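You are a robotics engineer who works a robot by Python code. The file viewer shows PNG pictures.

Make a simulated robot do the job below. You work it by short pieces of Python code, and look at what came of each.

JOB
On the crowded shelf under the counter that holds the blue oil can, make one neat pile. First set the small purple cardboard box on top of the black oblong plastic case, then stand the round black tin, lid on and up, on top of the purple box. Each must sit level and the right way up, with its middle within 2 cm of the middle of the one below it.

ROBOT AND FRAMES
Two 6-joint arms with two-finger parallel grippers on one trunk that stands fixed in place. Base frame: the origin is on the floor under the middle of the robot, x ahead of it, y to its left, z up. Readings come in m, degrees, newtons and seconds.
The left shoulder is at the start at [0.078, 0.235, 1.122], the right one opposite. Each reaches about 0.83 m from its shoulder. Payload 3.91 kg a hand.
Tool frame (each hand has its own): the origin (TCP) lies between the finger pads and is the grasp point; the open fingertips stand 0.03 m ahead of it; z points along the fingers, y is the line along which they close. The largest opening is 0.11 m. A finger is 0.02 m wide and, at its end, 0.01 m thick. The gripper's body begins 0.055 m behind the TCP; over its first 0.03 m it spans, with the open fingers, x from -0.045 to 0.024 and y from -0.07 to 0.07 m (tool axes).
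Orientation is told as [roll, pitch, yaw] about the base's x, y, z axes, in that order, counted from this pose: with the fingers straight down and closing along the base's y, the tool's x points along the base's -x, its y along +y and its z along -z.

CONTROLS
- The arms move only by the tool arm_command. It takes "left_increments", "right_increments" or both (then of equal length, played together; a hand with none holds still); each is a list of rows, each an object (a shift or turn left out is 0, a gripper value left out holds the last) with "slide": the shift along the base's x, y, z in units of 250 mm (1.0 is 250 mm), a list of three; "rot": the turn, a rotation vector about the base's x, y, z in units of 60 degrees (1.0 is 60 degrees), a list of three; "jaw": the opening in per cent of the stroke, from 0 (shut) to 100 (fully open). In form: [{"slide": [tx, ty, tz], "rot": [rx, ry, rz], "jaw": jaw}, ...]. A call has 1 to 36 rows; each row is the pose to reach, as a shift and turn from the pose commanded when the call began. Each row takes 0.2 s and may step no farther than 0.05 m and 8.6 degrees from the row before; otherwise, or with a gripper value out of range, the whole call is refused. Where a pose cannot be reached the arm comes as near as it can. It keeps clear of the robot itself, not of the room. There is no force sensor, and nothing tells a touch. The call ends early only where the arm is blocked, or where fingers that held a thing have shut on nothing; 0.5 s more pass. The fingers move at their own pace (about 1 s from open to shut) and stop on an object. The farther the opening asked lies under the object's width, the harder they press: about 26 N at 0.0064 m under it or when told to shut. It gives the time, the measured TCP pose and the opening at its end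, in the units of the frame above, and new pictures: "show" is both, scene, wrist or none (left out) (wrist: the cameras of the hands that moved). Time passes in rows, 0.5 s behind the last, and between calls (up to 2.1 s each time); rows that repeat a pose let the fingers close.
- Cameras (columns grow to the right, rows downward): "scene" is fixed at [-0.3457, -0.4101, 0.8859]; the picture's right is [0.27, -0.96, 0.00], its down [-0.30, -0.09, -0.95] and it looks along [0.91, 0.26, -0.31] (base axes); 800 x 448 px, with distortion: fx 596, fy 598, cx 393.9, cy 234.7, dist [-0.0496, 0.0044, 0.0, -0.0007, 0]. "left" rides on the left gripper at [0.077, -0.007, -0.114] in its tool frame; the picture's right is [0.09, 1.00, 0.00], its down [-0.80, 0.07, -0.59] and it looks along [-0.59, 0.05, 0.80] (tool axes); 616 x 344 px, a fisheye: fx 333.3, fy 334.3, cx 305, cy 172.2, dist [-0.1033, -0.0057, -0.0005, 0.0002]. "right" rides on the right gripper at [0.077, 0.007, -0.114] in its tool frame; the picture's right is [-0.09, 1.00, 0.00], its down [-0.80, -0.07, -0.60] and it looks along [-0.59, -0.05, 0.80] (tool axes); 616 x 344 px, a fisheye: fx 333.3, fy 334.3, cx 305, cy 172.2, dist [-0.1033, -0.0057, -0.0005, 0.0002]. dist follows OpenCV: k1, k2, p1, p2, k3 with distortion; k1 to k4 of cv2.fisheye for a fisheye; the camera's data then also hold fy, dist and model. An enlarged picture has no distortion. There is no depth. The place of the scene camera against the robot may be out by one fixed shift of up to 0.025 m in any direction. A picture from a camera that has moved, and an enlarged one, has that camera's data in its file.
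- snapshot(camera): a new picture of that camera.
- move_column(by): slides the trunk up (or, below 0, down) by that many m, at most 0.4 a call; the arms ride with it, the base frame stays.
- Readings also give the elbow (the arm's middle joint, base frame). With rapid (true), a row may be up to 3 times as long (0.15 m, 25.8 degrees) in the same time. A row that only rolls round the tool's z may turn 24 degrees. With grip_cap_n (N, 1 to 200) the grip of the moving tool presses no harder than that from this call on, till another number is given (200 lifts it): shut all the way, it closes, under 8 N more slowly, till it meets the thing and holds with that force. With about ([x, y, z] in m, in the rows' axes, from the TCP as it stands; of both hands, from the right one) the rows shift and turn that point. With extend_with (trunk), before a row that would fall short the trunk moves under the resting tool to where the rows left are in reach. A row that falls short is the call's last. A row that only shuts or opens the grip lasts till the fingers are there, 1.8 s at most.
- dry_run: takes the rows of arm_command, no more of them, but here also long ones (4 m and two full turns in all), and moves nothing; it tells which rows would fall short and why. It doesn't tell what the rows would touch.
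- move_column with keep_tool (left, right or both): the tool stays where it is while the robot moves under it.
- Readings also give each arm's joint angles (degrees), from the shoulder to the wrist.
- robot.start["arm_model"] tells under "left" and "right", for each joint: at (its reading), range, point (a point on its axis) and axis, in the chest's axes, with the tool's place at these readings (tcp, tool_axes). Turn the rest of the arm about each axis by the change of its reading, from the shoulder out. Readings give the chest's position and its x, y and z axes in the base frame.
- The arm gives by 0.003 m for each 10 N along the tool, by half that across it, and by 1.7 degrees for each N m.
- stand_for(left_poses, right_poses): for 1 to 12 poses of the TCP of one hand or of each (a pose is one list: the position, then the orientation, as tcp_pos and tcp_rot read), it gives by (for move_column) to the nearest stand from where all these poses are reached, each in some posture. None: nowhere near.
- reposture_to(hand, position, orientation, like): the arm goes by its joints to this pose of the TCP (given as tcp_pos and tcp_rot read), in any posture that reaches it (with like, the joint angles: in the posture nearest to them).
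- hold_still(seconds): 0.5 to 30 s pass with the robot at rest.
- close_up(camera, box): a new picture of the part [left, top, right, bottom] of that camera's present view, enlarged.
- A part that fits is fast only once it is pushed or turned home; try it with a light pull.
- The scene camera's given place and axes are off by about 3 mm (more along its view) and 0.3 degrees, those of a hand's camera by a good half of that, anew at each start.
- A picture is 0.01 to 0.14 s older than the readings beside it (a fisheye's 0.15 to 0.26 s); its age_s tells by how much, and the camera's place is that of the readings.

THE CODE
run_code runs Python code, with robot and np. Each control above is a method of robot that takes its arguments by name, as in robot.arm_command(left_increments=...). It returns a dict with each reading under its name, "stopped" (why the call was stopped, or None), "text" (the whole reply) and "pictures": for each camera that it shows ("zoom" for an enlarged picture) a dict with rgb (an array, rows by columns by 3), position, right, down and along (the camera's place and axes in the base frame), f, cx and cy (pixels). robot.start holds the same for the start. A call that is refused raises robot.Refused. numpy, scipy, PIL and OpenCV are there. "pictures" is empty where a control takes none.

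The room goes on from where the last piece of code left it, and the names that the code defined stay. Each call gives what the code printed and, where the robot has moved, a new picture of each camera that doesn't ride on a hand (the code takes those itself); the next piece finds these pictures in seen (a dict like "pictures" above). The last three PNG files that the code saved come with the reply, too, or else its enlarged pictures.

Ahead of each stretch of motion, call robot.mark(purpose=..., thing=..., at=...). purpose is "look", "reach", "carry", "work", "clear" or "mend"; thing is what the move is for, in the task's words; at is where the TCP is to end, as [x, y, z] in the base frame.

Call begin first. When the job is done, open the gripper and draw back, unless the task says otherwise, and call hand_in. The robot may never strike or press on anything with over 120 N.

Request:
begin()

```text
The code runs in /workdir/runs/start0.
time_s: 0.0
left_tcp_pos: [0.3247, 0.233, 0.6894]
left_tcp_rot: [0.0, -0.1, 0.0]
left_width: 0.11
left_joint angles: [-7.7, -2.4, 0.0, 122.9, -2.4, -115.1, -3.3]
left_elbow: [0.0556, 0.2181, 0.7746]
right_tcp_pos: [0.3568, -0.4779, 0.6896]
right_tcp_rot: [0.1, 0.1, -0.1]
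right_width: 0.11
right_joint angles: [-6.4, 48.2, 0.0, 101.2, 47.9, -91.2, 6.7]
right_elbow: [0.0653, -0.4989, 0.8881]
trunk travel left (down, up): [-0.617, 0.323]
chest position: [0.0026, -0.001, 1.1214]
chest axes: [[1.0, -0.0002, -0.002], [0.0002, 1.0, 0.0014], [0.002, -0.0014, 1.0]]
at 0 s; pictures: scene
```

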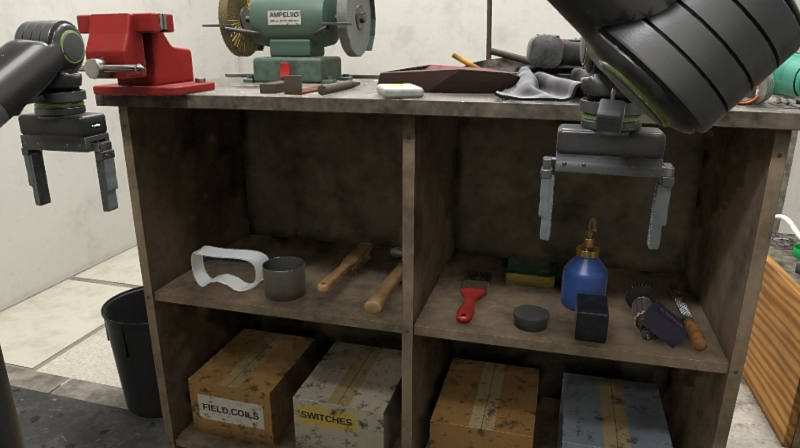

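```python
print(robot.start.keys())
print(robot.start['arm_model'])
from PIL import Image
def save(p,name,scale=1):
    im=Image.fromarray(p['rgb'])
    if scale!=1: im=im.resize((int(im.width*scale),int(im.height*scale)),Image.LANCZOS)
    im.save(name)
z=robot.close_up(camera='scene',box=[480,200,740,370])
print(z['text']); print({k:v for k,v in z['pictures']['zoom'].items() if k!='rgb'})
save(z['pictures']['zoom'],'z.png')
Z0=z['pictures']['zoom']
r=robot.snapshot(camera='right'); print(r['text']); R0=r['pictures']['right']; save(R0,'r.png',2)
print({k:v for k,v in R0.items() if k!='rgb'})
l=robot.snapshot(camera='left'); L0=l['pictures']['left']; save(L0,'l.png',2)
S0=robot.start['pictures']['scene']
print({k:v for k,v in S0.items() if k!='rgb'})
```

```text
dict_keys(['stopped', 'text', 'time_s', 'left_tcp_pos', 'left_tcp_rot', 'left_width', 'left_joint angles', 'left_elbow', 'right_tcp_pos', 'right_tcp_rot', 'right_width', 'right_joint angles', 'right_elbow', 'trunk travel left (down, up)', 'chest position', 'chest axes', 'pictures', 'arm_model'])
{'left': {'at': [-7.73, -2.37, 0.0, 122.94, -2.44, -115.15, -3.26], 'range': [[-66.0, 170.0], [-23.0, 147.0], [0.0, 0.0], [2.0, 144.0], [-164.0, 164.0], [-115.0, 115.0], [-172.0, 172.0]], 'point': [[0.0778, 0.1666, 0.0001], [0.0754, 0.2366, 0.0001], [0.0621, 0.2319, -0.1039], [0.0508, 0.2215, -0.3492], [0.1431, 0.226, -0.3273], [0.3207, 0.2363, -0.2423], [0.3211, 0.2362, -0.2973]], 'axis': [[0.0005, -0.9693, -0.246], [0.9912, 0.0331, -0.1284], [0.0, 0.0, 0.0], [0.0386, -0.9984, 0.0403], [-0.9008, -0.0522, -0.431], [0.0569, -0.9984, 0.0019], [-0.0068, 0.0016, 1.0]], 'slides': [False, False, False, False, False, False, False], 'tcp': [0.322, 0.236, -0.4323], 'tool_axes': [[-1.0, 0.0, -0.0068], [0.0, 1.0, -0.0016], [0.0068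, -0.0016, -1.0]]}, 'right': {'at': [-6.43, 48.23, 0.0, 101.15, 47.93, -91.18, 6.7], 'range': [[-66.0, 170.0], [-23.0, 147.0], [0.0, 0.0], [2.0, 144.0], [-164.0, 164.0], [-115.0, 115.0], [-172.0, 172.0]], 'point': [[0.0778, -0.1634, 0.0006], [0.0758, -0.2334, 0.0008], [0.0662, -0.3116, -0.0685], [0.0636, -0.4948, -0.2324], [0.1578, -0.4987, -0.2436], [0.3536, -0.4757, -0.239], [0.3538, -0.4758, -0.294]], 'axis': [[-0.0005, -0.9686, 0.2488], [-0.9939, 0.0279, 0.1065], [0.0, 0.0, 0.0], [0.061, -0.6659, 0.7435], [0.9929, 0.1169, 0.0232], [0.1169, -0.9931, 0.002], [0.0029, -0.0017, -1.0]], 'slides': [False, False, False, False, False, False, False], 'tcp': [0.3542, -0.476, -0.429], 'tool_axes': [[-1.0, -0.0002, -0.0029], [-0.0002, 1.0, -0.0017], [0.0029, -0.0017, -1.0]]}}
2.59 times; it has an f, cx and cy of its own
{'position': array([-0.3457, -0.4101,  0.8859]), 'right': array([ 0.2725, -0.9621,  0.    ]), 'down': array([-0.3018, -0.0855, -0.9495]), 'along': array([ 0.9136,  0.2588, -0.3137]), 'f': 1544.8, 'cx': -169.9, 'cy': 91.2, 'age_s': 0.048}
taken
{'position': array([ 0.2791, -0.4721,  0.8032]), 'right': array([0.0865, 0.9962, 0.0012]), 'down': array([ 0.8017, -0.0704,  0.5936]), 'along': array([ 0.5913, -0.0503, -0.8048]), 'f': 333.3, 'cx': 305.0, 'cy': 172.2, 'fy': 334.3, 'dist': array([-0.1033, -0.0057, -0.0005,  0.0002]), 'model': 'fisheye', 'age_s': 0.23}
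{'position': array([-0.3457, -0.4101,  0.8859]), 'right': array([ 0.2725, -0.9621,  0.    ]), 'down': array([-0.3018, -0.0855, -0.9495]), 'along': array([ 0.9136,  0.2588, -0.3137]), 'f': 596.0, 'cx': 393.9, 'cy': 234.7, 'fy': 598.0, 'dist': array([-0.0496,  0.0044,  0.    , -0.0007,  0.    ]), 'model': 'radial', 'age_s': 0.048}
at 0 s; pictures: z.png, r.png, l.png
```

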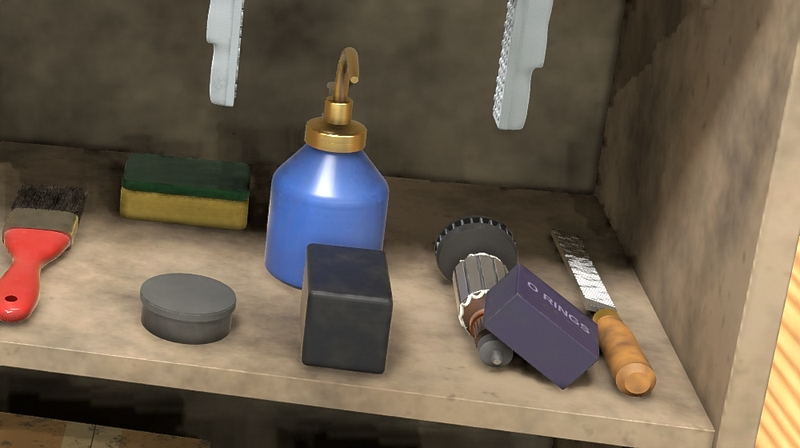

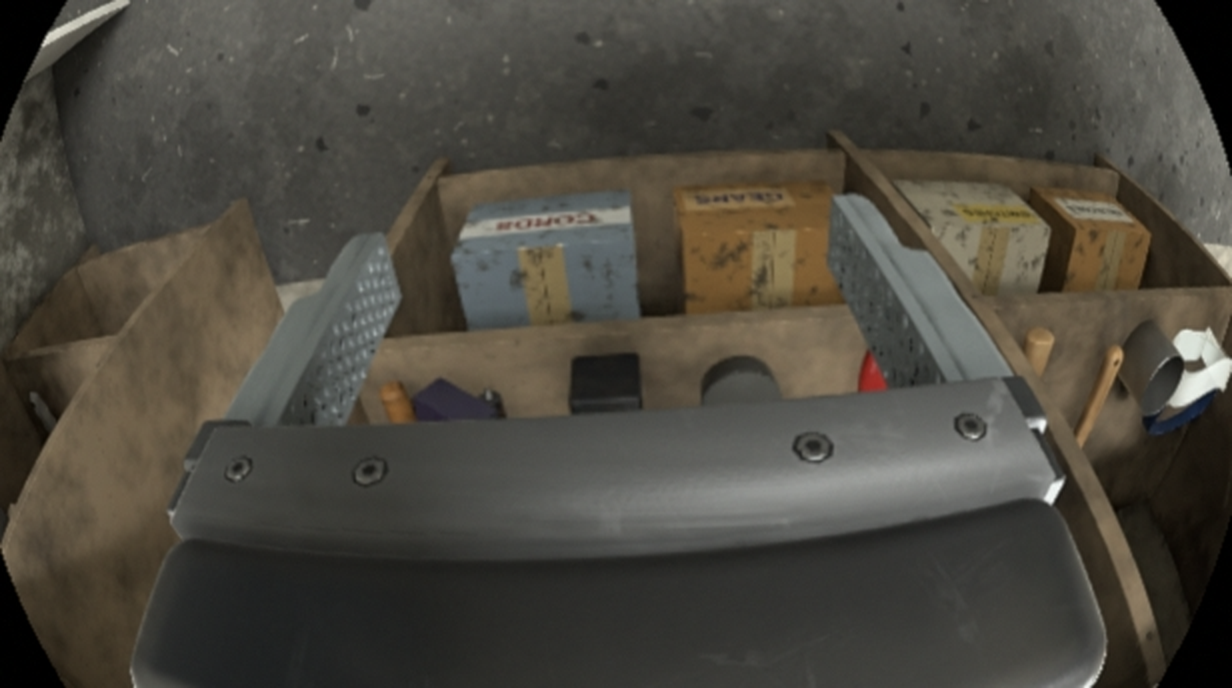

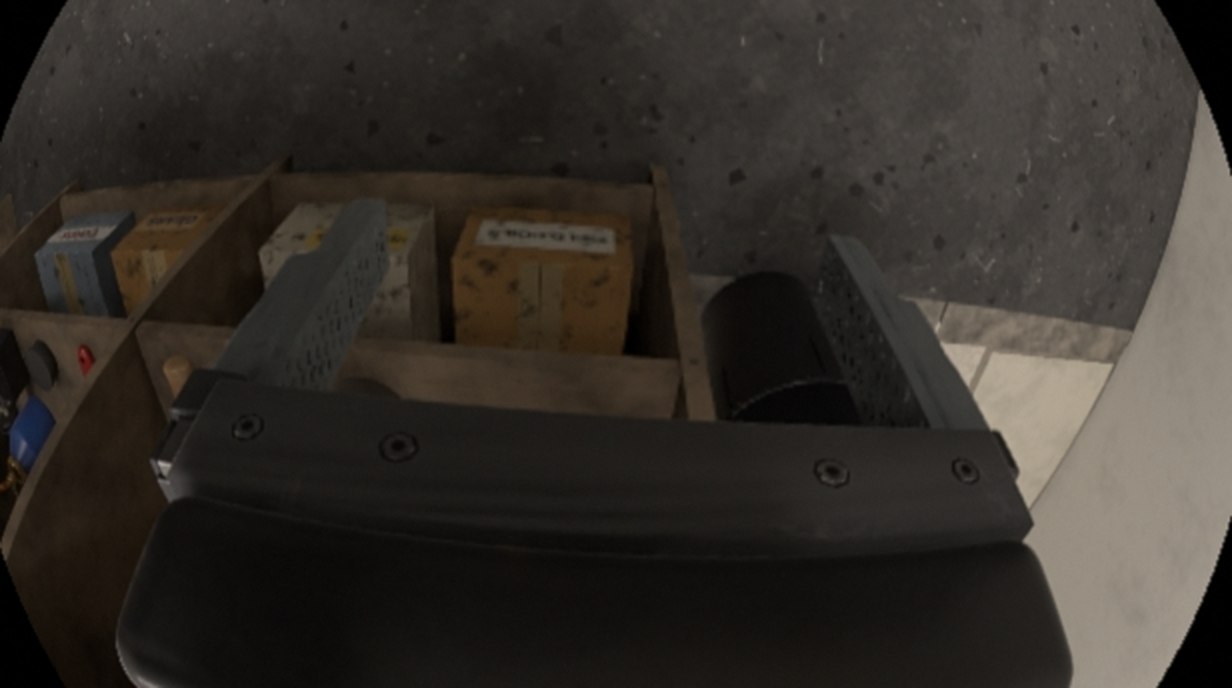

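```python
import cv2
from scipy.spatial.transform import Rotation as Rot
from scipy.optimize import least_squares
def K(p): return np.array([[p['f'],0,p['cx']],[0,p.get('fy',p['f']),p['cy']],[0,0,1.]])
def ray(p,u,v):
    pt=np.array([[[u,v]]],float)
    m=p.get('model')
    if m=='fisheye': n=cv2.fisheye.undistortPoints(pt,K(p),np.array(p['dist'],float))[0,0]
    elif m=='radial': n=cv2.undistortPoints(pt,K(p),np.array(p['dist'],float))[0,0]
    else: n=[(u-p['cx'])/p['f'],(v-p['cy'])/p.get('fy',p['f'])]
    d=n[0]*p['right']+n[1]*p['down']+p['along']
    return np.array(p['position'],float),d/np.linalg.norm(d)
def proj(p,X):
    X=np.atleast_2d(np.array(X,float))-p['position']
    c=np.stack([X@p['right'],X@p['down'],X@p['along']],1)
    m=p.get('model')
    if m=='fisheye':
        r=np.hypot(c[:,0],c[:,1]); th=np.arctan2(r,c[:,2]); k=p['dist']
        td=th*(1+k[0]*th**2+k[1]*th**4+k[2]*th**6+k[3]*th**8)
        return np.stack([p['cx']+p['f']*td*c[:,0]/r,p['cy']+p['fy']*td*c[:,1]/r],1)
    if m=='radial':
        return cv2.projectPoints(c,np.zeros(3),np.zeros(3),K(p),np.array(p['dist'],float))[0][:,0]
    return np.stack([p['cx']+p['f']*c[:,0]/c[:,2],p['cy']+p.get('fy',p['f'])*c[:,1]/c[:,2]],1)
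def tri(*obs):
    A=np.zeros((3,3));b=np.zeros(3);rs=[ray(*o) for o in obs]
    for o,d in rs:
        M=np.eye(3)-np.outer(d,d);A+=M;b+=M@o
    X=np.linalg.solve(A,b)
    return X.round(4),[round(float(np.linalg.norm(np.cross(X-o,d))),4) for o,d in rs]
def onz(p,u,v,z):
    o,d=ray(p,u,v);return o+d*(z-o[2])/d[2]
def zoom(cam,box,name,scale=1):
    z=robot.close_up(camera=cam,box=box)['pictures']['zoom'];save(z,name,scale);print(z['rgb'].shape);return z
Z1=zoom('scene',[610,280,730,360],'z1.png',1.5)
Z2=zoom('scene',[500,280,620,355],'z2.png',1.5)
Z3=zoom('right',[170,140,410,230],'z3.png',2)
```

```text
(448, 800, 3)
(448, 800, 3)
(616, 616, 3)
at 0 s; pictures: z1.png, z2.png, z3.png
```

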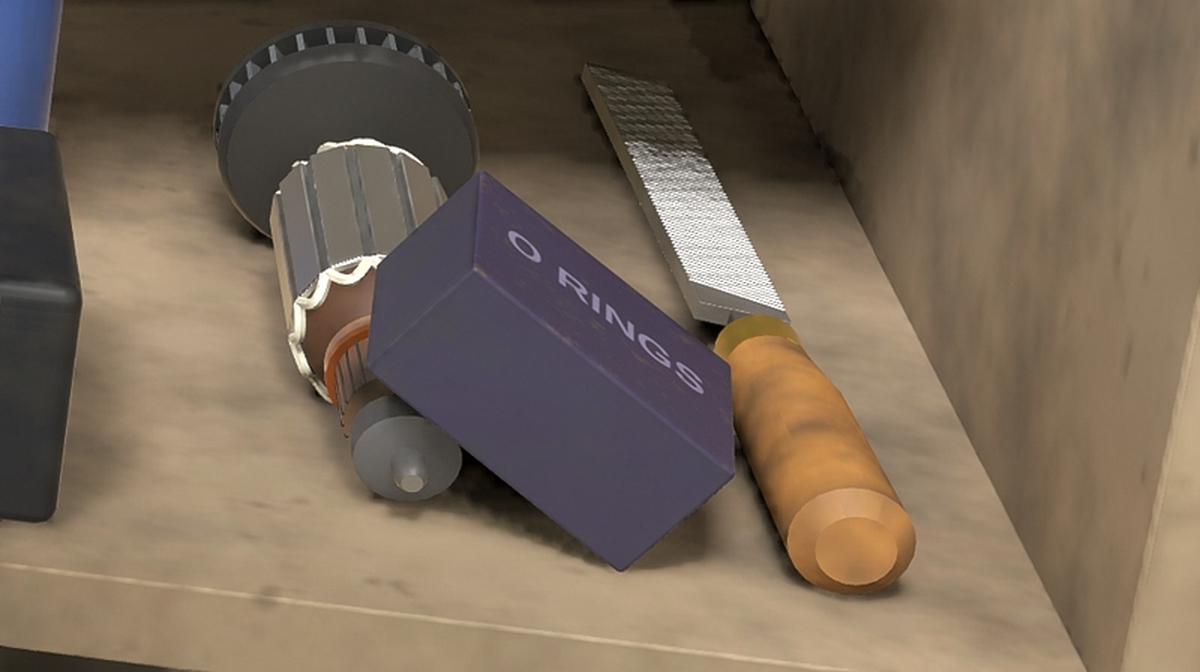

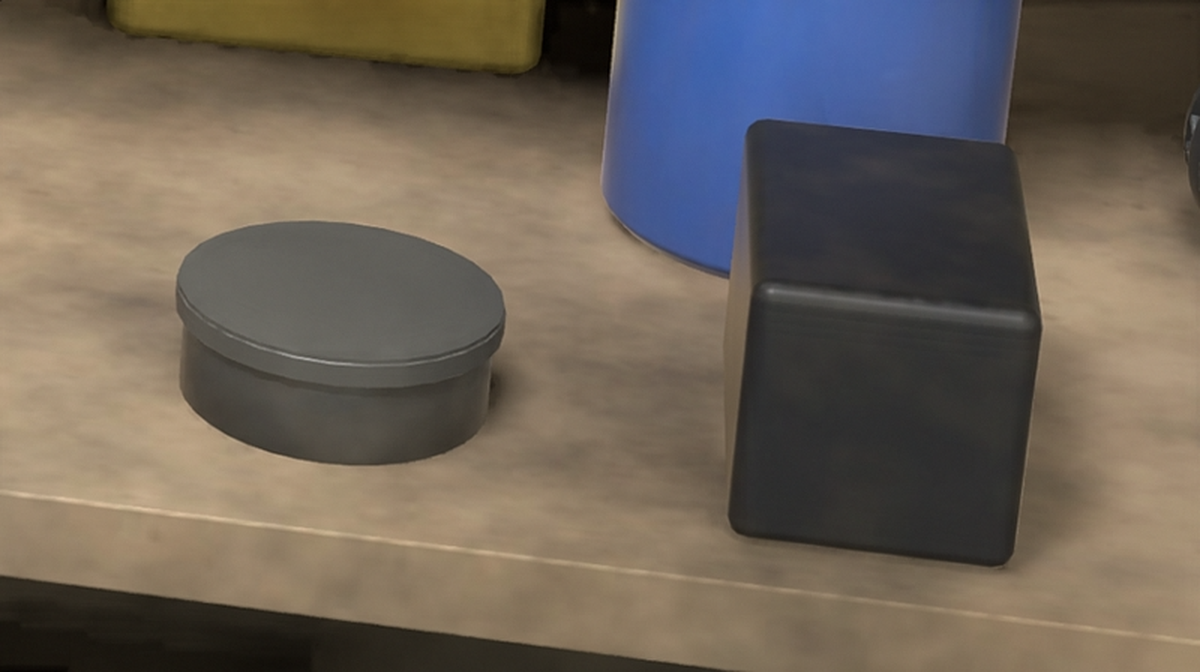

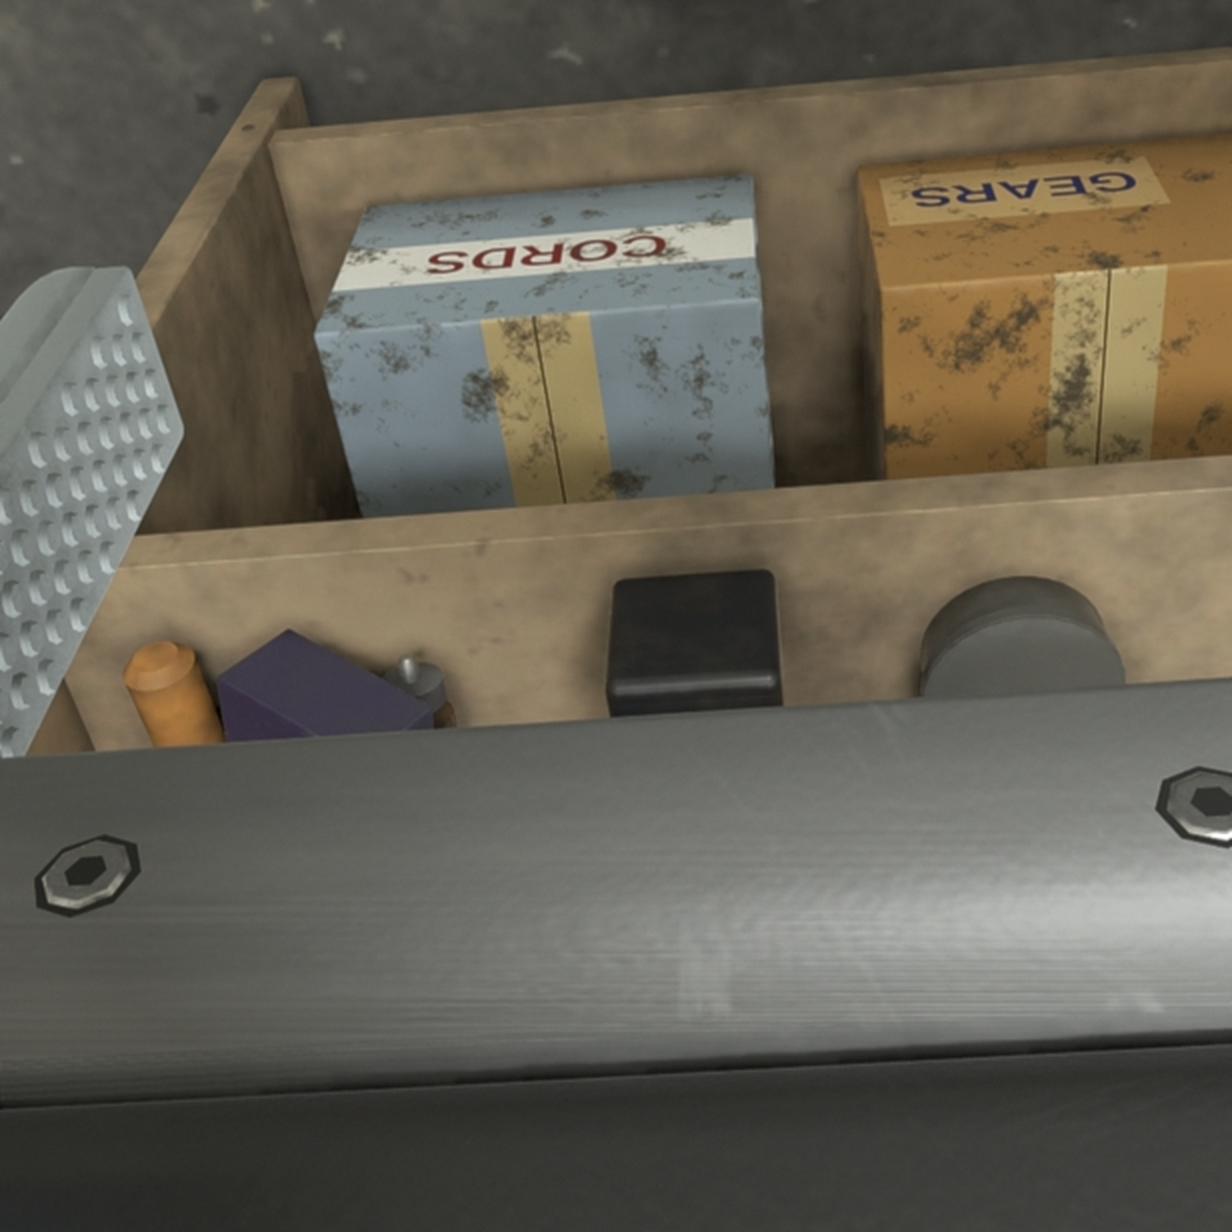

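```python
def o(p,u,v,s): return (p,(u+.5)/s-.5,(v+.5)/s-.5)
print('box low',tri(o(Z1,621,572,1.5),o(Z3,289,629,2)))
print('box right',tri(o(Z1,735,474,1.5),o(Z3,218,680,2)))
print('box left',tri(o(Z1,367,366,1.5),o(Z3,434,709,2)))
print('shaft',tri(o(Z1,412,483,1.5),o(Z3,408,660,2)))
print('case bl',tri(o(Z2,729,535,1.5),o(Z3,774,568,2)))
print('case br',tri(o(Z2,1012,569,1.5),o(Z3,613,579,2)))
print('spot',tri(o(Z1,266,598,1.5),o(Z3,482,544,2)))
Z4=zoom('scene',[520,140,700,260],'z4.png',1.5)
Z5=zoom('scene',[0,120,150,220],'z5.png',1.5)
Z6=zoom('left',[0,140,90,260],'z6.png',2)
```

```text
box low (array([ 0.5754, -0.6178,  0.4236]), [0.0077, 0.0077])
box right (array([ 0.5724, -0.6332,  0.4488]), [0.0075, 0.0075])
box left (array([ 0.5848, -0.5698,  0.4552]), [0.0079, 0.0079])
shaft (array([ 0.5849, -0.581 ,  0.4316]), [0.008, 0.008])
case bl (array([ 0.5743, -0.4671,  0.4152]), [0.0082, 0.0082])
case br (array([ 0.5705, -0.5163,  0.4187]), [0.0083, 0.0083])
spot (array([ 0.553 , -0.5536,  0.4189]), [0.0084, 0.0084])
(448, 800, 3)
(448, 800, 3)
(616, 616, 3)
at 0 s; pictures: z4.png, z5.png, z6.png
```

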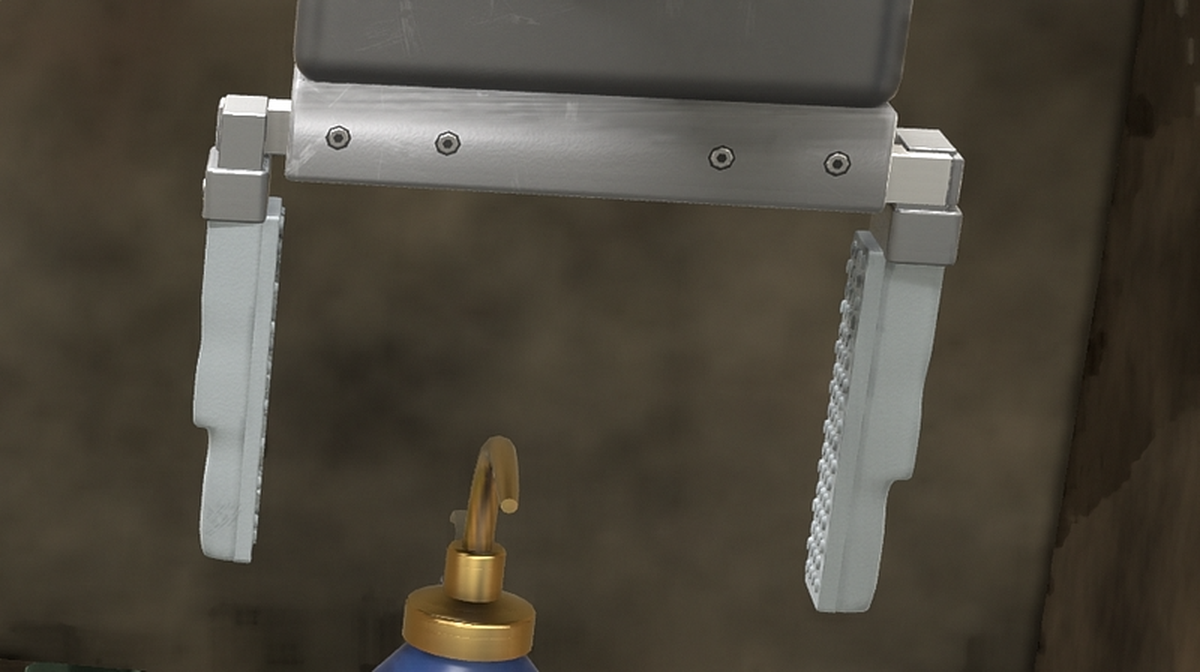

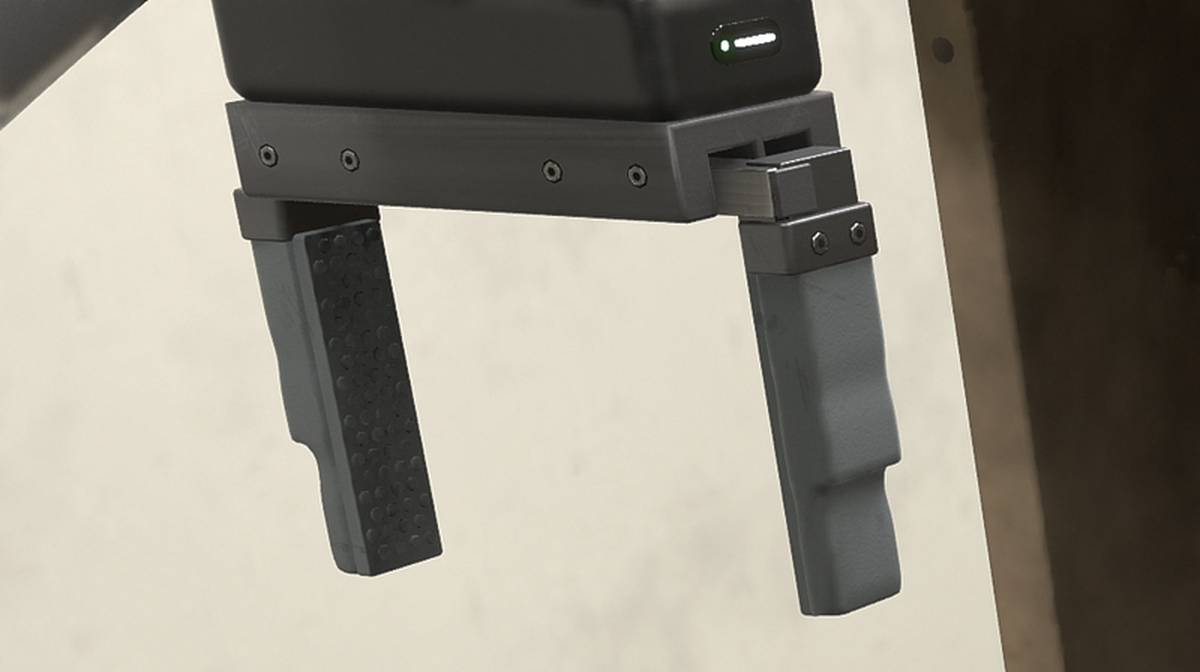

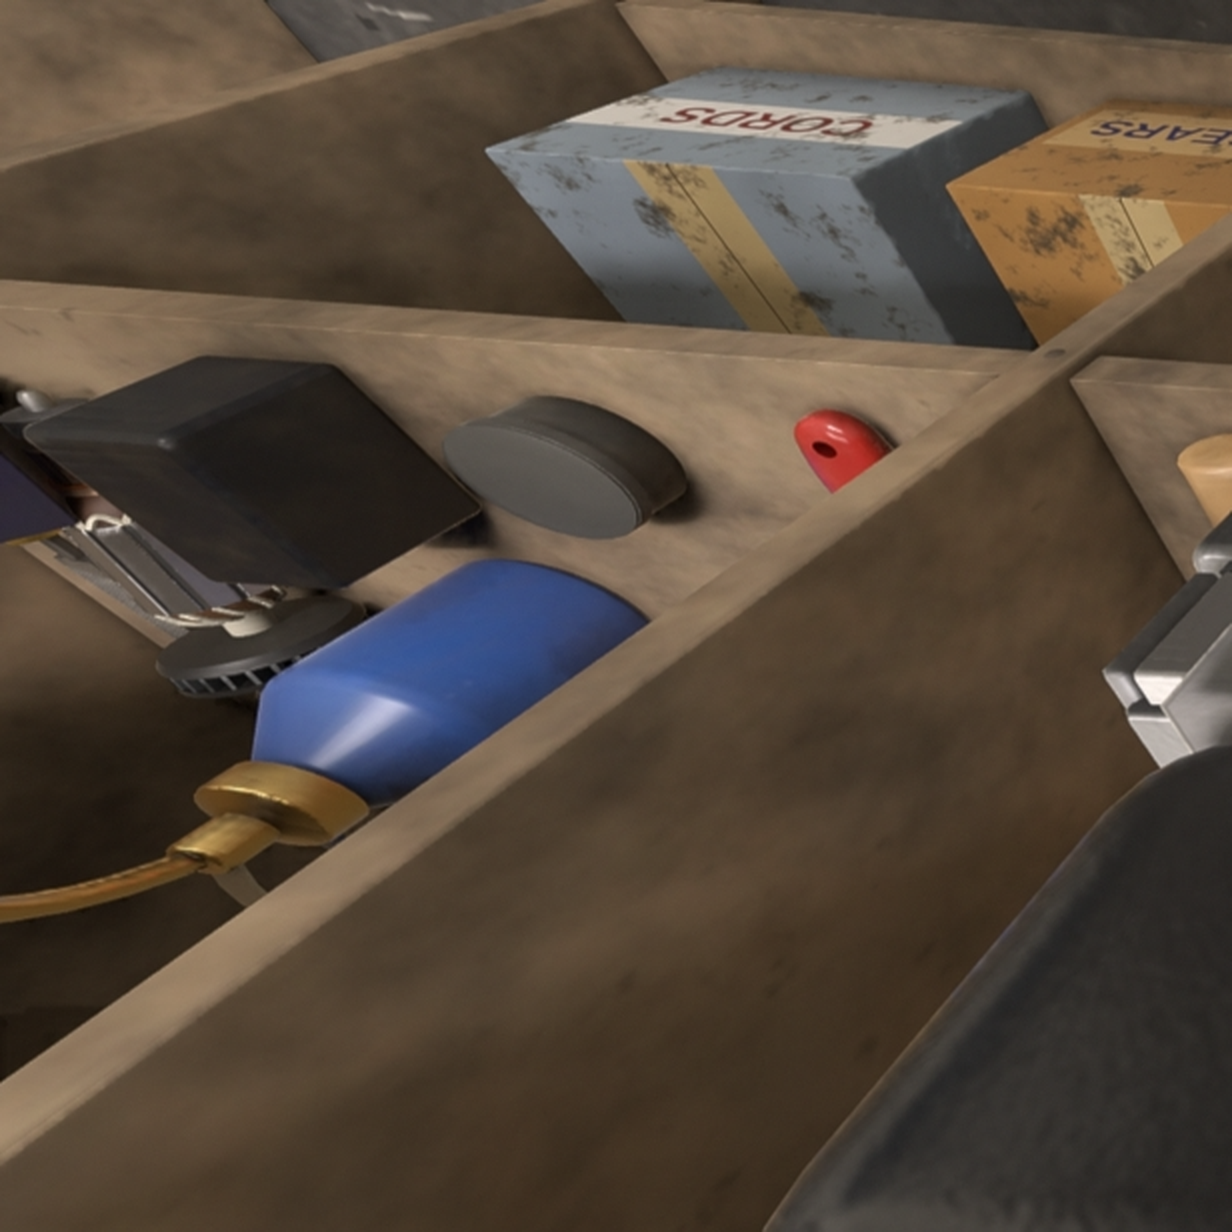

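```python
R00=np.diag([-1.,1,-1])
def RT(rot): return Rot.from_euler('xyz',rot,degrees=True).as_matrix()@R00
def rpy(R): return Rot.from_matrix(R@R00.T).as_euler('xyz',degrees=True)
st=robot.start
pR=np.array(st['right_tcp_pos']);RR=RT(st['right_tcp_rot']);pL=np.array(st['left_tcp_pos']);RL=RT(st['left_tcp_rot'])
for p in (S0,Z0,Z1,Z2,Z4,Z5): p['cam']='s'
for p in (R0,Z3): p['cam']='r';p['Rt']=RR
for p in (L0,Z6): p['cam']='l';p['Rt']=RL
def corr(p,c):
    i={'s':0,'r':6,'l':12}[p['cam']]
    t=c[i:i+3];w=c[i+3:i+6]
    if p['cam']!='s': t=p['Rt']@t;w=p['Rt']@w
    M=Rot.from_rotvec(w).as_matrix()
    q=dict(p);q['position']=p['position']+t
    for k in('right','down','along'):q[k]=M@p[k]
    return q
known=[(pR+RR@[.01,.055,.03],o(Z4,250,562,1.5)),(pR+RR@[.01,-.055,.03],o(Z4,817,611,1.5)),(pR+RR@[-.01,-.055,.03],o(Z4,806,586,1.5)),
(pL+RL@[.01,.055,.03],o(Z5,372,575,1.5)),(pL+RL@[-.01,.055,.03],o(Z5,442,553,1.5)),(pL+RL@[.01,-.055,.03],o(Z5,802,614,1.5))]
for X,ob in known: print(proj(ob[0],X),ob[1:])
pts={'box low':[o(Z1,621,572,1.5),o(Z3,289,629,2)],
'box right':[o(Z1,735,474,1.5),o(Z3,218,680,2)],
'box left':[o(Z1,367,366,1.5),o(Z3,434,709,2)],
'shaft':[o(Z1,412,483,1.5),o(Z3,408,660,2),o(Z6,22,397,2)],
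'case tl':[o(Z2,766,290,1.5),o(Z3,771,681,2),o(Z6,167,442,2)],
'spot':[o(Z1,266,598,1.5),o(Z3,482,544,2)],
'cordsR':[o(Z3,315,334,2),o(Z6,486,151,2)],
'cordsL':[o(Z3,761,298,2),o(Z6,853,179,2)],
'gearsR':[o(Z3,881,288,2),o(Z6,947,186,2)],
'cordsM':[o(Z3,535,316,2),o(Z6,668,165,2)],
'hole':[o(Z0,11,298,1),o(Z6,824,449,2)],
}
for i,(a,b) in enumerate(zip([(338,137),(447,143),(721,157),(836,163)],[(970,427),(813,447),(369,471),(237,469)])): pts['sr%d'%i]=[o(Z4,*a,1.5),o(R0,*b,2)]
for i,(a,b) in enumerate(zip([(267,156),(349,160),(552,171),(637,176)],[(964,470),(832,473),(398,446),(247,426)])): pts['sl%d'%i]=[o(Z5,*a,1.5),o(L0,*b,2)]
sig=np.array([.015]*3+[np.radians(.25)]*3+([.0015]*3+[np.radians(.15)]*3)*2)
def bundle():
    names=list(pts)
    x0=np.concatenate([np.zeros(18)]+[tri(*pts[n])[0] for n in names])
    def res(x):
        c=x[:18];r=[c/sig]
        for X,(p,u,v) in known:
            oo,d=ray(corr(p,c),u,v); r.append(np.cross(X-oo,d)/.0012)
        for i,n in enumerate(names):
            X=x[18+3*i:21+3*i]
            for p,u,v in pts[n]:
                oo,d=ray(corr(p,c),u,v); r.append(np.cross(X-oo,d)/.0006)
        return np.concatenate(r)
    s=least_squares(res,x0,x_scale=.001)
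    return s.x[:18],s.cost
C,cost=bundle();print(C.round(4),cost)
def ctri(*obs): return tri(*[(corr(p,C),u,v) for p,u,v in obs])
for n in pts: print(n,ctri(*pts[n]))
for X,ob in known: print(proj(corr(ob[0],C),X),ob[1:])
```

```text
[[224.0318969  374.88952373]] (166.5, 374.5)
[[597.21566088 407.38369308]] (544.5, 407.1666666666667)
[[588.09814811 386.83012581]] (537.1666666666666, 390.5)
[[319.15528637 378.29147499]] (247.83333333333334, 383.1666666666667)
[[366.85920901 362.94528774]] (294.5, 368.5)
[[601.85645215 403.38932883]] (534.5, 409.1666666666667)
[ 0.0118 -0.0179 -0.0009  0.0017  0.001   0.0006 -0.0001  0.0015  0.0001
  0.0001 -0.0009  0.001  -0.0008 -0.0005 -0.0016 -0.0014 -0.0002  0.0004] 8.269543206319012
box low (array([ 0.5784, -0.6252,  0.423 ]), [0.0, 0.0])
box right (array([ 0.5772, -0.6414,  0.4467]), [0.0, 0.0])
box left (array([ 0.5864, -0.577 ,  0.4557]), [0.0002, 0.0002])
shaft (array([ 0.5855, -0.5879,  0.4335]), [0.0007, 0.0002, 0.0008])
case tl (array([ 0.5709, -0.4767,  0.4705]), [0.0003, 0.0003, 0.0005])
spot (array([ 0.5522, -0.5602,  0.4218]), [0.0002, 0.0002])
cordsR (array([ 0.5877, -0.6614,  0.2114]), [0.0002, 0.0002])
cordsL (array([ 0.5881, -0.4727,  0.2105]), [0.0001, 0.0001])
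gearsR (array([ 0.5879, -0.4228,  0.2107]), [0.0002, 0.0002])
cordsM (array([ 0.5874, -0.5676,  0.2118]), [0.0, 0.0])
hole (array([ 0.5863, -0.2895,  0.4353]), [0.0005, 0.0005])
sr0 (array([ 0.3307, -0.4323,  0.7546]), [0.0001, 0.0001])
sr1 (array([ 0.3306, -0.4528,  0.7545]), [0.0001, 0.0001])
sr2 (array([ 0.3301, -0.5027,  0.7547]), [0.0001, 0.0001])
sr3 (array([ 0.3301, -0.523 ,  0.7548]), [0.0002, 0.0002])
sl0 (array([0.3013, 0.2791, 0.7525]), [0.0001, 0.0001])
sl1 (array([0.3016, 0.2586, 0.7525]), [0.0, 0.0])
sl2 (array([0.3014, 0.2079, 0.7525]), [0.0002, 0.0002])
sl3 (array([0.3014, 0.1871, 0.7524]), [0.0001, 0.0001])
[[167.9207493  376.68336759]] (166.5, 374.5)
[[542.53729388 409.07108716]] (544.5, 407.1666666666667)
[[534.84440711 388.21228461]] (537.1666666666666, 390.5)
[[248.84566262 382.11616247]] (247.83333333333334, 383.1666666666667)
[[298.37075373 366.53156478]] (294.5, 368.5)
[[530.86560925 407.00979991]] (534.5, 409.1666666666667)
at 0 s; pictures: none, as the robot has not moved
```

```python
def cp(p,X): return proj(corr(p,C),X)
def conz(ob,z): return onz(corr(ob[0],C),ob[1],ob[2],z).round(4)
def conx(ob,x):
    oo,d=ray(corr(ob[0],C),ob[1],ob[2]);return (oo+d*(x-oo[0])/d[0]).round(4)
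# box axes: x depth, y length (left +), z up
bobs=[((-1,-1,-1),o(Z1,621,573,1.5)),((-1,-1,1),o(Z1,736,474,1.5)),((-1,1,1),o(Z1,474,268,1.5)),((-1,1,-1),o(Z1,366,366,1.5)),
((1,1,1),o(Z1,483,169,1.5)),((1,-1,1),o(Z1,732,365,1.5)),((1,1,-1),o(Z1,377,265,1.5)),
((-1,-1,-1),o(Z3,289,628,2)),((-1,-1,1),o(Z3,217,680,2)),((-1,1,-1),o(Z3,435,709,2))]
def fitbox(obs,x0):
    def res(x):
        R=Rot.from_rotvec(x[3:6]).as_matrix()
        return np.concatenate([cp(p,x[:3]+R@(np.array(s)*x[6:9]/2))[0]-[u,v] for s,(p,u,v) in obs])
    s=least_squares(res,x0,x_scale=[.01]*3+[.3]*3+[.01]*3);print(np.round(s.fun,1));return s.x
bx=fitbox(bobs,[.6,-.61,.45,.6,0,0,.04,.06,.03]);print(bx.round(4));Rb=Rot.from_rotvec(bx[3:6]).as_matrix();print(Rb.round(3),Rot.from_matrix(Rb).as_euler('xyz',degrees=True))
import itertools
for s in itertools.product((-1,1),repeat=3): print(s,(bx[:3]+Rb@(np.array(s)*bx[6:9]/2)).round(4))
zs=.4222
print('case top')
for uv in [(754,292),(1042,317),(1014,143),(749,118)]: print(conz(o(Z2,*uv,1.5),.472))
print('case bottom')
for uv in [(728,537),(1013,569)]: print(conz(o(Z2,*uv,1.5),zs))
for uv in [(334,363),(484,510),(200,354)]: print(conz(o(Z6,*uv,2),zs))
for uv in [(774,568),(613,579)]: print(conz(o(Z3,*uv,2),zs))
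print('shelf edge',conz(o(Z2,0,492,1.5),zs),conz(o(Z2,1200,642,1.5),zs),conz(o(Z3,130,568,2),zs),conz(o(Z3,1230,486,2),zs))
print('right wall',conz(o(Z0,712,432,1),zs),conz(o(Z0,596,195,1),zs))
print('left wall',conz(o(S0,415,326,1),zs),conz(o(S0,457,252,1),zs))
print('top under',conx(o(S0,415,116,1),.54),conx(o(S0,775,131,1),.54),conx(o(S0,128,108,1),.54))
Z7=zoom('scene',[60,60,200,140],'z7.png',1.5)
Z8=zoom('scene',[380,60,800,400],'z8.png',1.5)
```

```text
[ 0.1 -0.4 -0.2  0.3  0.4 -0.7 -0.6  0.7 -0.4 -0.5 -0.   0.3  0.4  0.2
 -0.   0.8  0.  -0.5 -0.8 -0.1]
[ 0.606  -0.613   0.451   0.5883 -0.0399 -0.1494  0.0494  0.059   0.0292]
[[ 0.988  0.129 -0.08 ]
 [-0.152  0.821 -0.55 ]
 [-0.005  0.556  0.831]] [33.75285735  0.29258429 -8.72634717]
(-1, -1, -1) [ 0.579  -0.6255  0.4226]
(-1, -1, 1) [ 0.5766 -0.6415  0.4469]
(-1, 1, -1) [ 0.5866 -0.577   0.4554]
(-1, 1, 1) [ 0.5843 -0.593   0.4796]
(1, -1, -1) [ 0.6278 -0.633   0.4223]
(1, -1, 1) [ 0.6255 -0.649   0.4466]
(1, 1, -1) [ 0.6354 -0.5845  0.4551]
(1, 1, 1) [ 0.6331 -0.6005  0.4794]
case top
[ 0.5669 -0.4744  0.472 ]
[ 0.5701 -0.5231  0.472 ]
[ 0.6472 -0.5224  0.472 ]
[ 0.6458 -0.4742  0.472 ]
case bottom
[ 0.5688 -0.4744  0.4222]
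[ 0.5702 -0.5235  0.4222]
[ 0.5681 -0.4746  0.4222]
[ 0.6465 -0.4758  0.4222]
[ 0.568  -0.5235  0.4222]
[ 0.5686 -0.474   0.4222]
[ 0.5684 -0.5229  0.4222]
shelf edge [ 0.5505 -0.3453  0.4222] [ 0.5515 -0.5534  0.4222] [ 0.5514 -0.6676  0.4222] [ 0.5504 -0.3401  0.4222]
right wall [ 0.5501 -0.6995  0.4222] [ 0.9219 -0.6999  0.4222]
left wall [ 0.5491 -0.2135  0.4222] [ 0.9295 -0.2174  0.4222]
top under [ 0.54   -0.2124  0.7735] [ 0.54   -0.6988  0.7729] [0.54   0.2998 0.7727]
(448, 800, 3)
(448, 800, 3)
at 0 s; pictures: z7.png, z8.png
```

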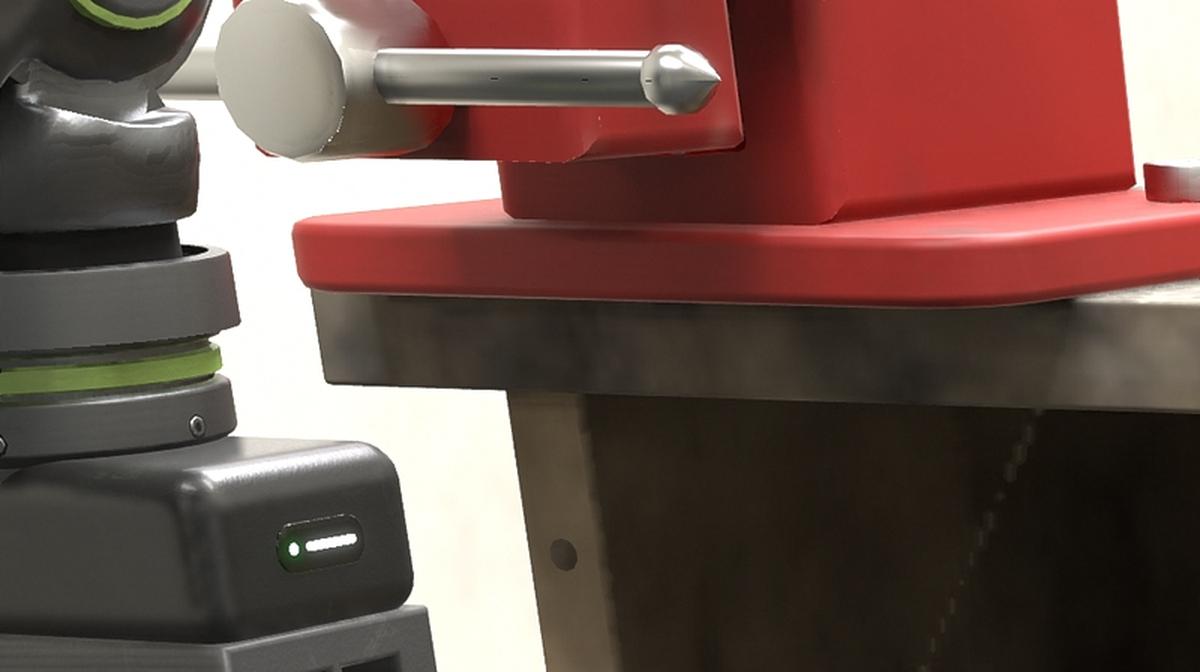

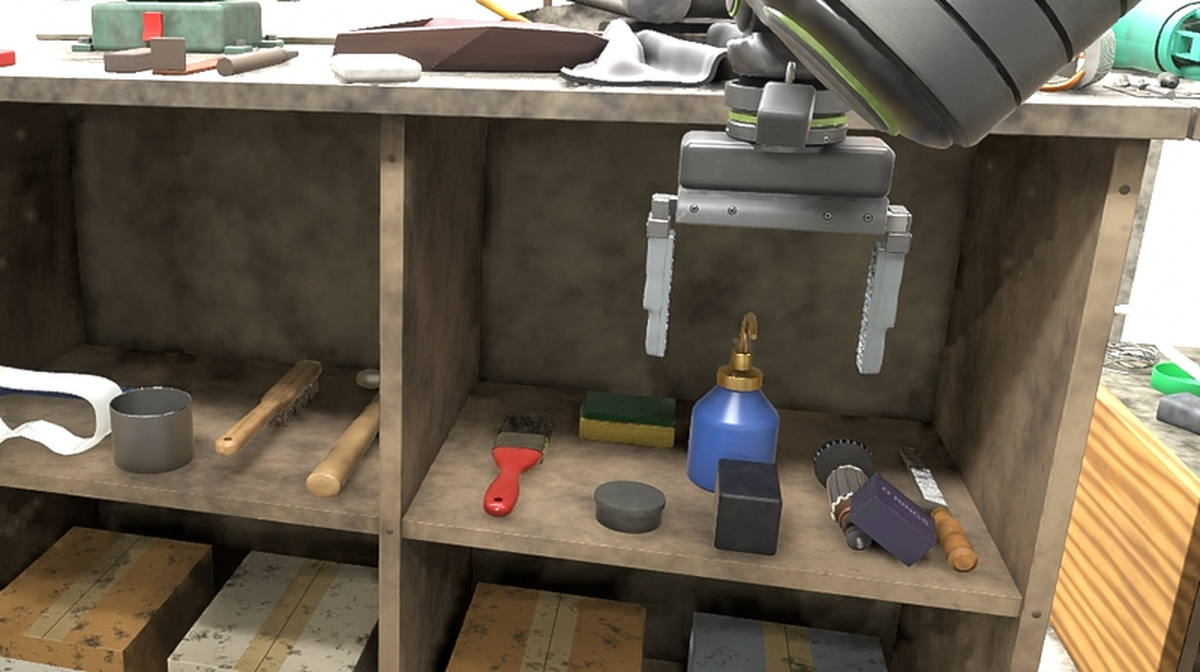

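```python
Z9=zoom('left',[0,200,50,290],'z9.png',2)
def circ(c,r,n=720):
    a=np.linspace(0,2*np.pi,n);return np.array(c)+np.stack([r*np.cos(a),r*np.sin(a),0*a],1)
def dcurve(P,q):
    A=P[:-1];B=P[1:];t=np.clip(((q-A)*(B-A)).sum(1)/((B-A)**2).sum(1),0,1);return np.linalg.norm(A+t[:,None]*(B-A)-q,axis=1).min()
top=[o(Z2,*uv,1.5) for uv in [(178,281),(310,221),(504,307),(370,365),(230,336),(440,246),(220,236),(460,350)]]+[o(Z6,*uv,2) for uv in [(444,448),(590,538),(638,514),(490,419),(560,440),(500,509)]]+[o(Z3,*uv,2) for uv in [(1022,617),(950,648),(1100,645)]]
bot=[o(Z2,*uv,1.5) for uv in [(360,464),(240,440),(450,449),(195,412)]]+[o(Z3,1025,576,2),o(Z6,600,404,2),o(Z6,660,440,2)]
def res(x):
    return [dcurve(cp(p,circ([x[0],x[1],x[2]],x[3])),np.array([u,v])) for p,u,v in top]+[dcurve(cp(p,circ([x[0],x[1],x[5]],x[4])),np.array([u,v])) for p,u,v in bot]
s=least_squares(res,[.6,-.405,.443,.029,.027,.422],x_scale=.001);tin=s.x;print(tin.round(4),s.fun.round(1))
print('can neck',ctri(o(Z4,478,545,1.5),o(Z6,192,858,2)))
print('can base',conz(o(Z2,606,190,1.5),zs),conz(o(Z2,730,276,1.5),zs),conz(o(Z6,500,558,2),zs),conz(o(Z6,645,620,2),zs))
print('file end',conz(o(Z1,856,550,1.5),zs+.0115),'ferrule',conz(o(Z1,755,345,1.5),zs+.011),'tip',conz(o(Z1,627,73,1.5),zs+.004))
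print('rotor fan',conz(o(Z1,348,150,1.5),zs+.026))
```

```text
(616, 616, 3)
[ 0.6076 -0.4017  0.4437  0.0305  0.0285  0.422 ] [1.  1.5 0.5 0.7 0.9 1.2 0.  1.  0.4 0.8 0.3 3.7 3.2 0.6 0.7 0.1 2.9 0.4
 0.5 0.6 0.3 0.8 2.4 1.2]
can neck (array([ 0.7121, -0.4882,  0.5509]), [0.001, 0.001])
can base [ 0.7177 -0.4508  0.4222] [ 0.6819 -0.4754  0.4222] [ 0.6769 -0.4911  0.4222] [ 0.7145 -0.4539  0.4222]
file end [ 0.5779 -0.6641  0.4337] ferrule [ 0.6659 -0.6618  0.4332] tip [ 0.8259 -0.6626  0.4262]
rotor fan [ 0.7097 -0.5873  0.4482]
at 0 s; pictures: z9.png
```

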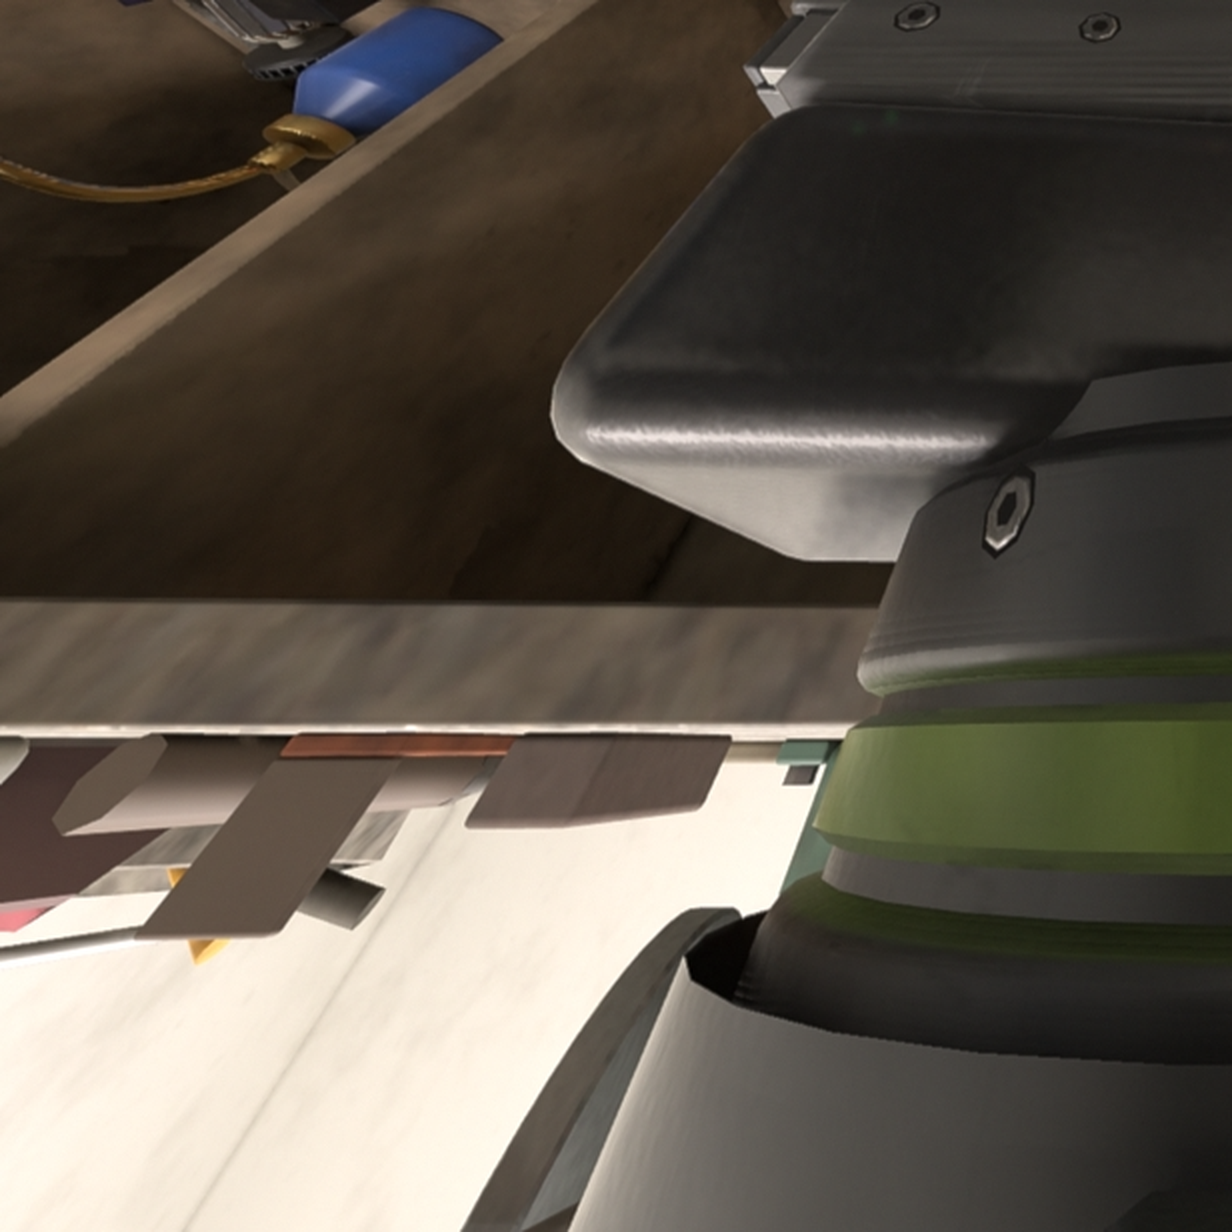

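```python
Z10=zoom('left',[0,215,16,275],'z10.png',2)
print(cp(Z10,[conx(o(Z4,509,506,1.5),x) for x in (.68,.66,.64,.62,.6,.58,.56)])*2)
print([conx(o(Z4,509,506,1.5),x) for x in (.68,.66,.64,.62,.6,.58,.56)])
def cony(ob,y):
    oo,d=ray(corr(ob[0],C),ob[1],ob[2]);return (oo+d*(y-oo[1])/d[1]).round(4)
for uv in [(250,170),(190,188),(120,193),(60,187),(0,166)]: print(cony(o(Z9,*uv,2),-.488))
for x in (.5,.52,.53,.54,.55): print(conx(o(Z9,400,601,2),x),conx(o(Z9,400,724,2),x),conx(o(Z7,1150,411,1.5),x),conx(o(Z7,1150,306,1.5),x))
Z11=zoom('scene',[500,0,800,170],'z11.png',1.5)
Z12=zoom('scene',[0,0,220,220],'z12.png',1.5)
```

```text
(616, 616, 3)
Traceback (most recent call last):
  File "code7", line 2, in <module>
    print(cp(Z10,[conx(o(Z4,509,506,1.5),x) for x in (.68,.66,.64,.62,.6,.58,.56)])*2)
          ~~^^^^^^^^^^^^^^^^^^^^^^^^^^^^^^^^^^^^^^^^^^^^^^^^^^^^^^^^^^^^^^^^^^^^^^^
  File "code5", line 1, in cp
    def cp(p,X): return proj(corr(p,C),X)
                             ~~~~^^^^^
  File "code4", line 10, in corr
    i={'s':0,'r':6,'l':12}[p['cam']]
                           ~^^^^^^^
KeyError: 'cam'
at 0 s; pictures: z10.png
```

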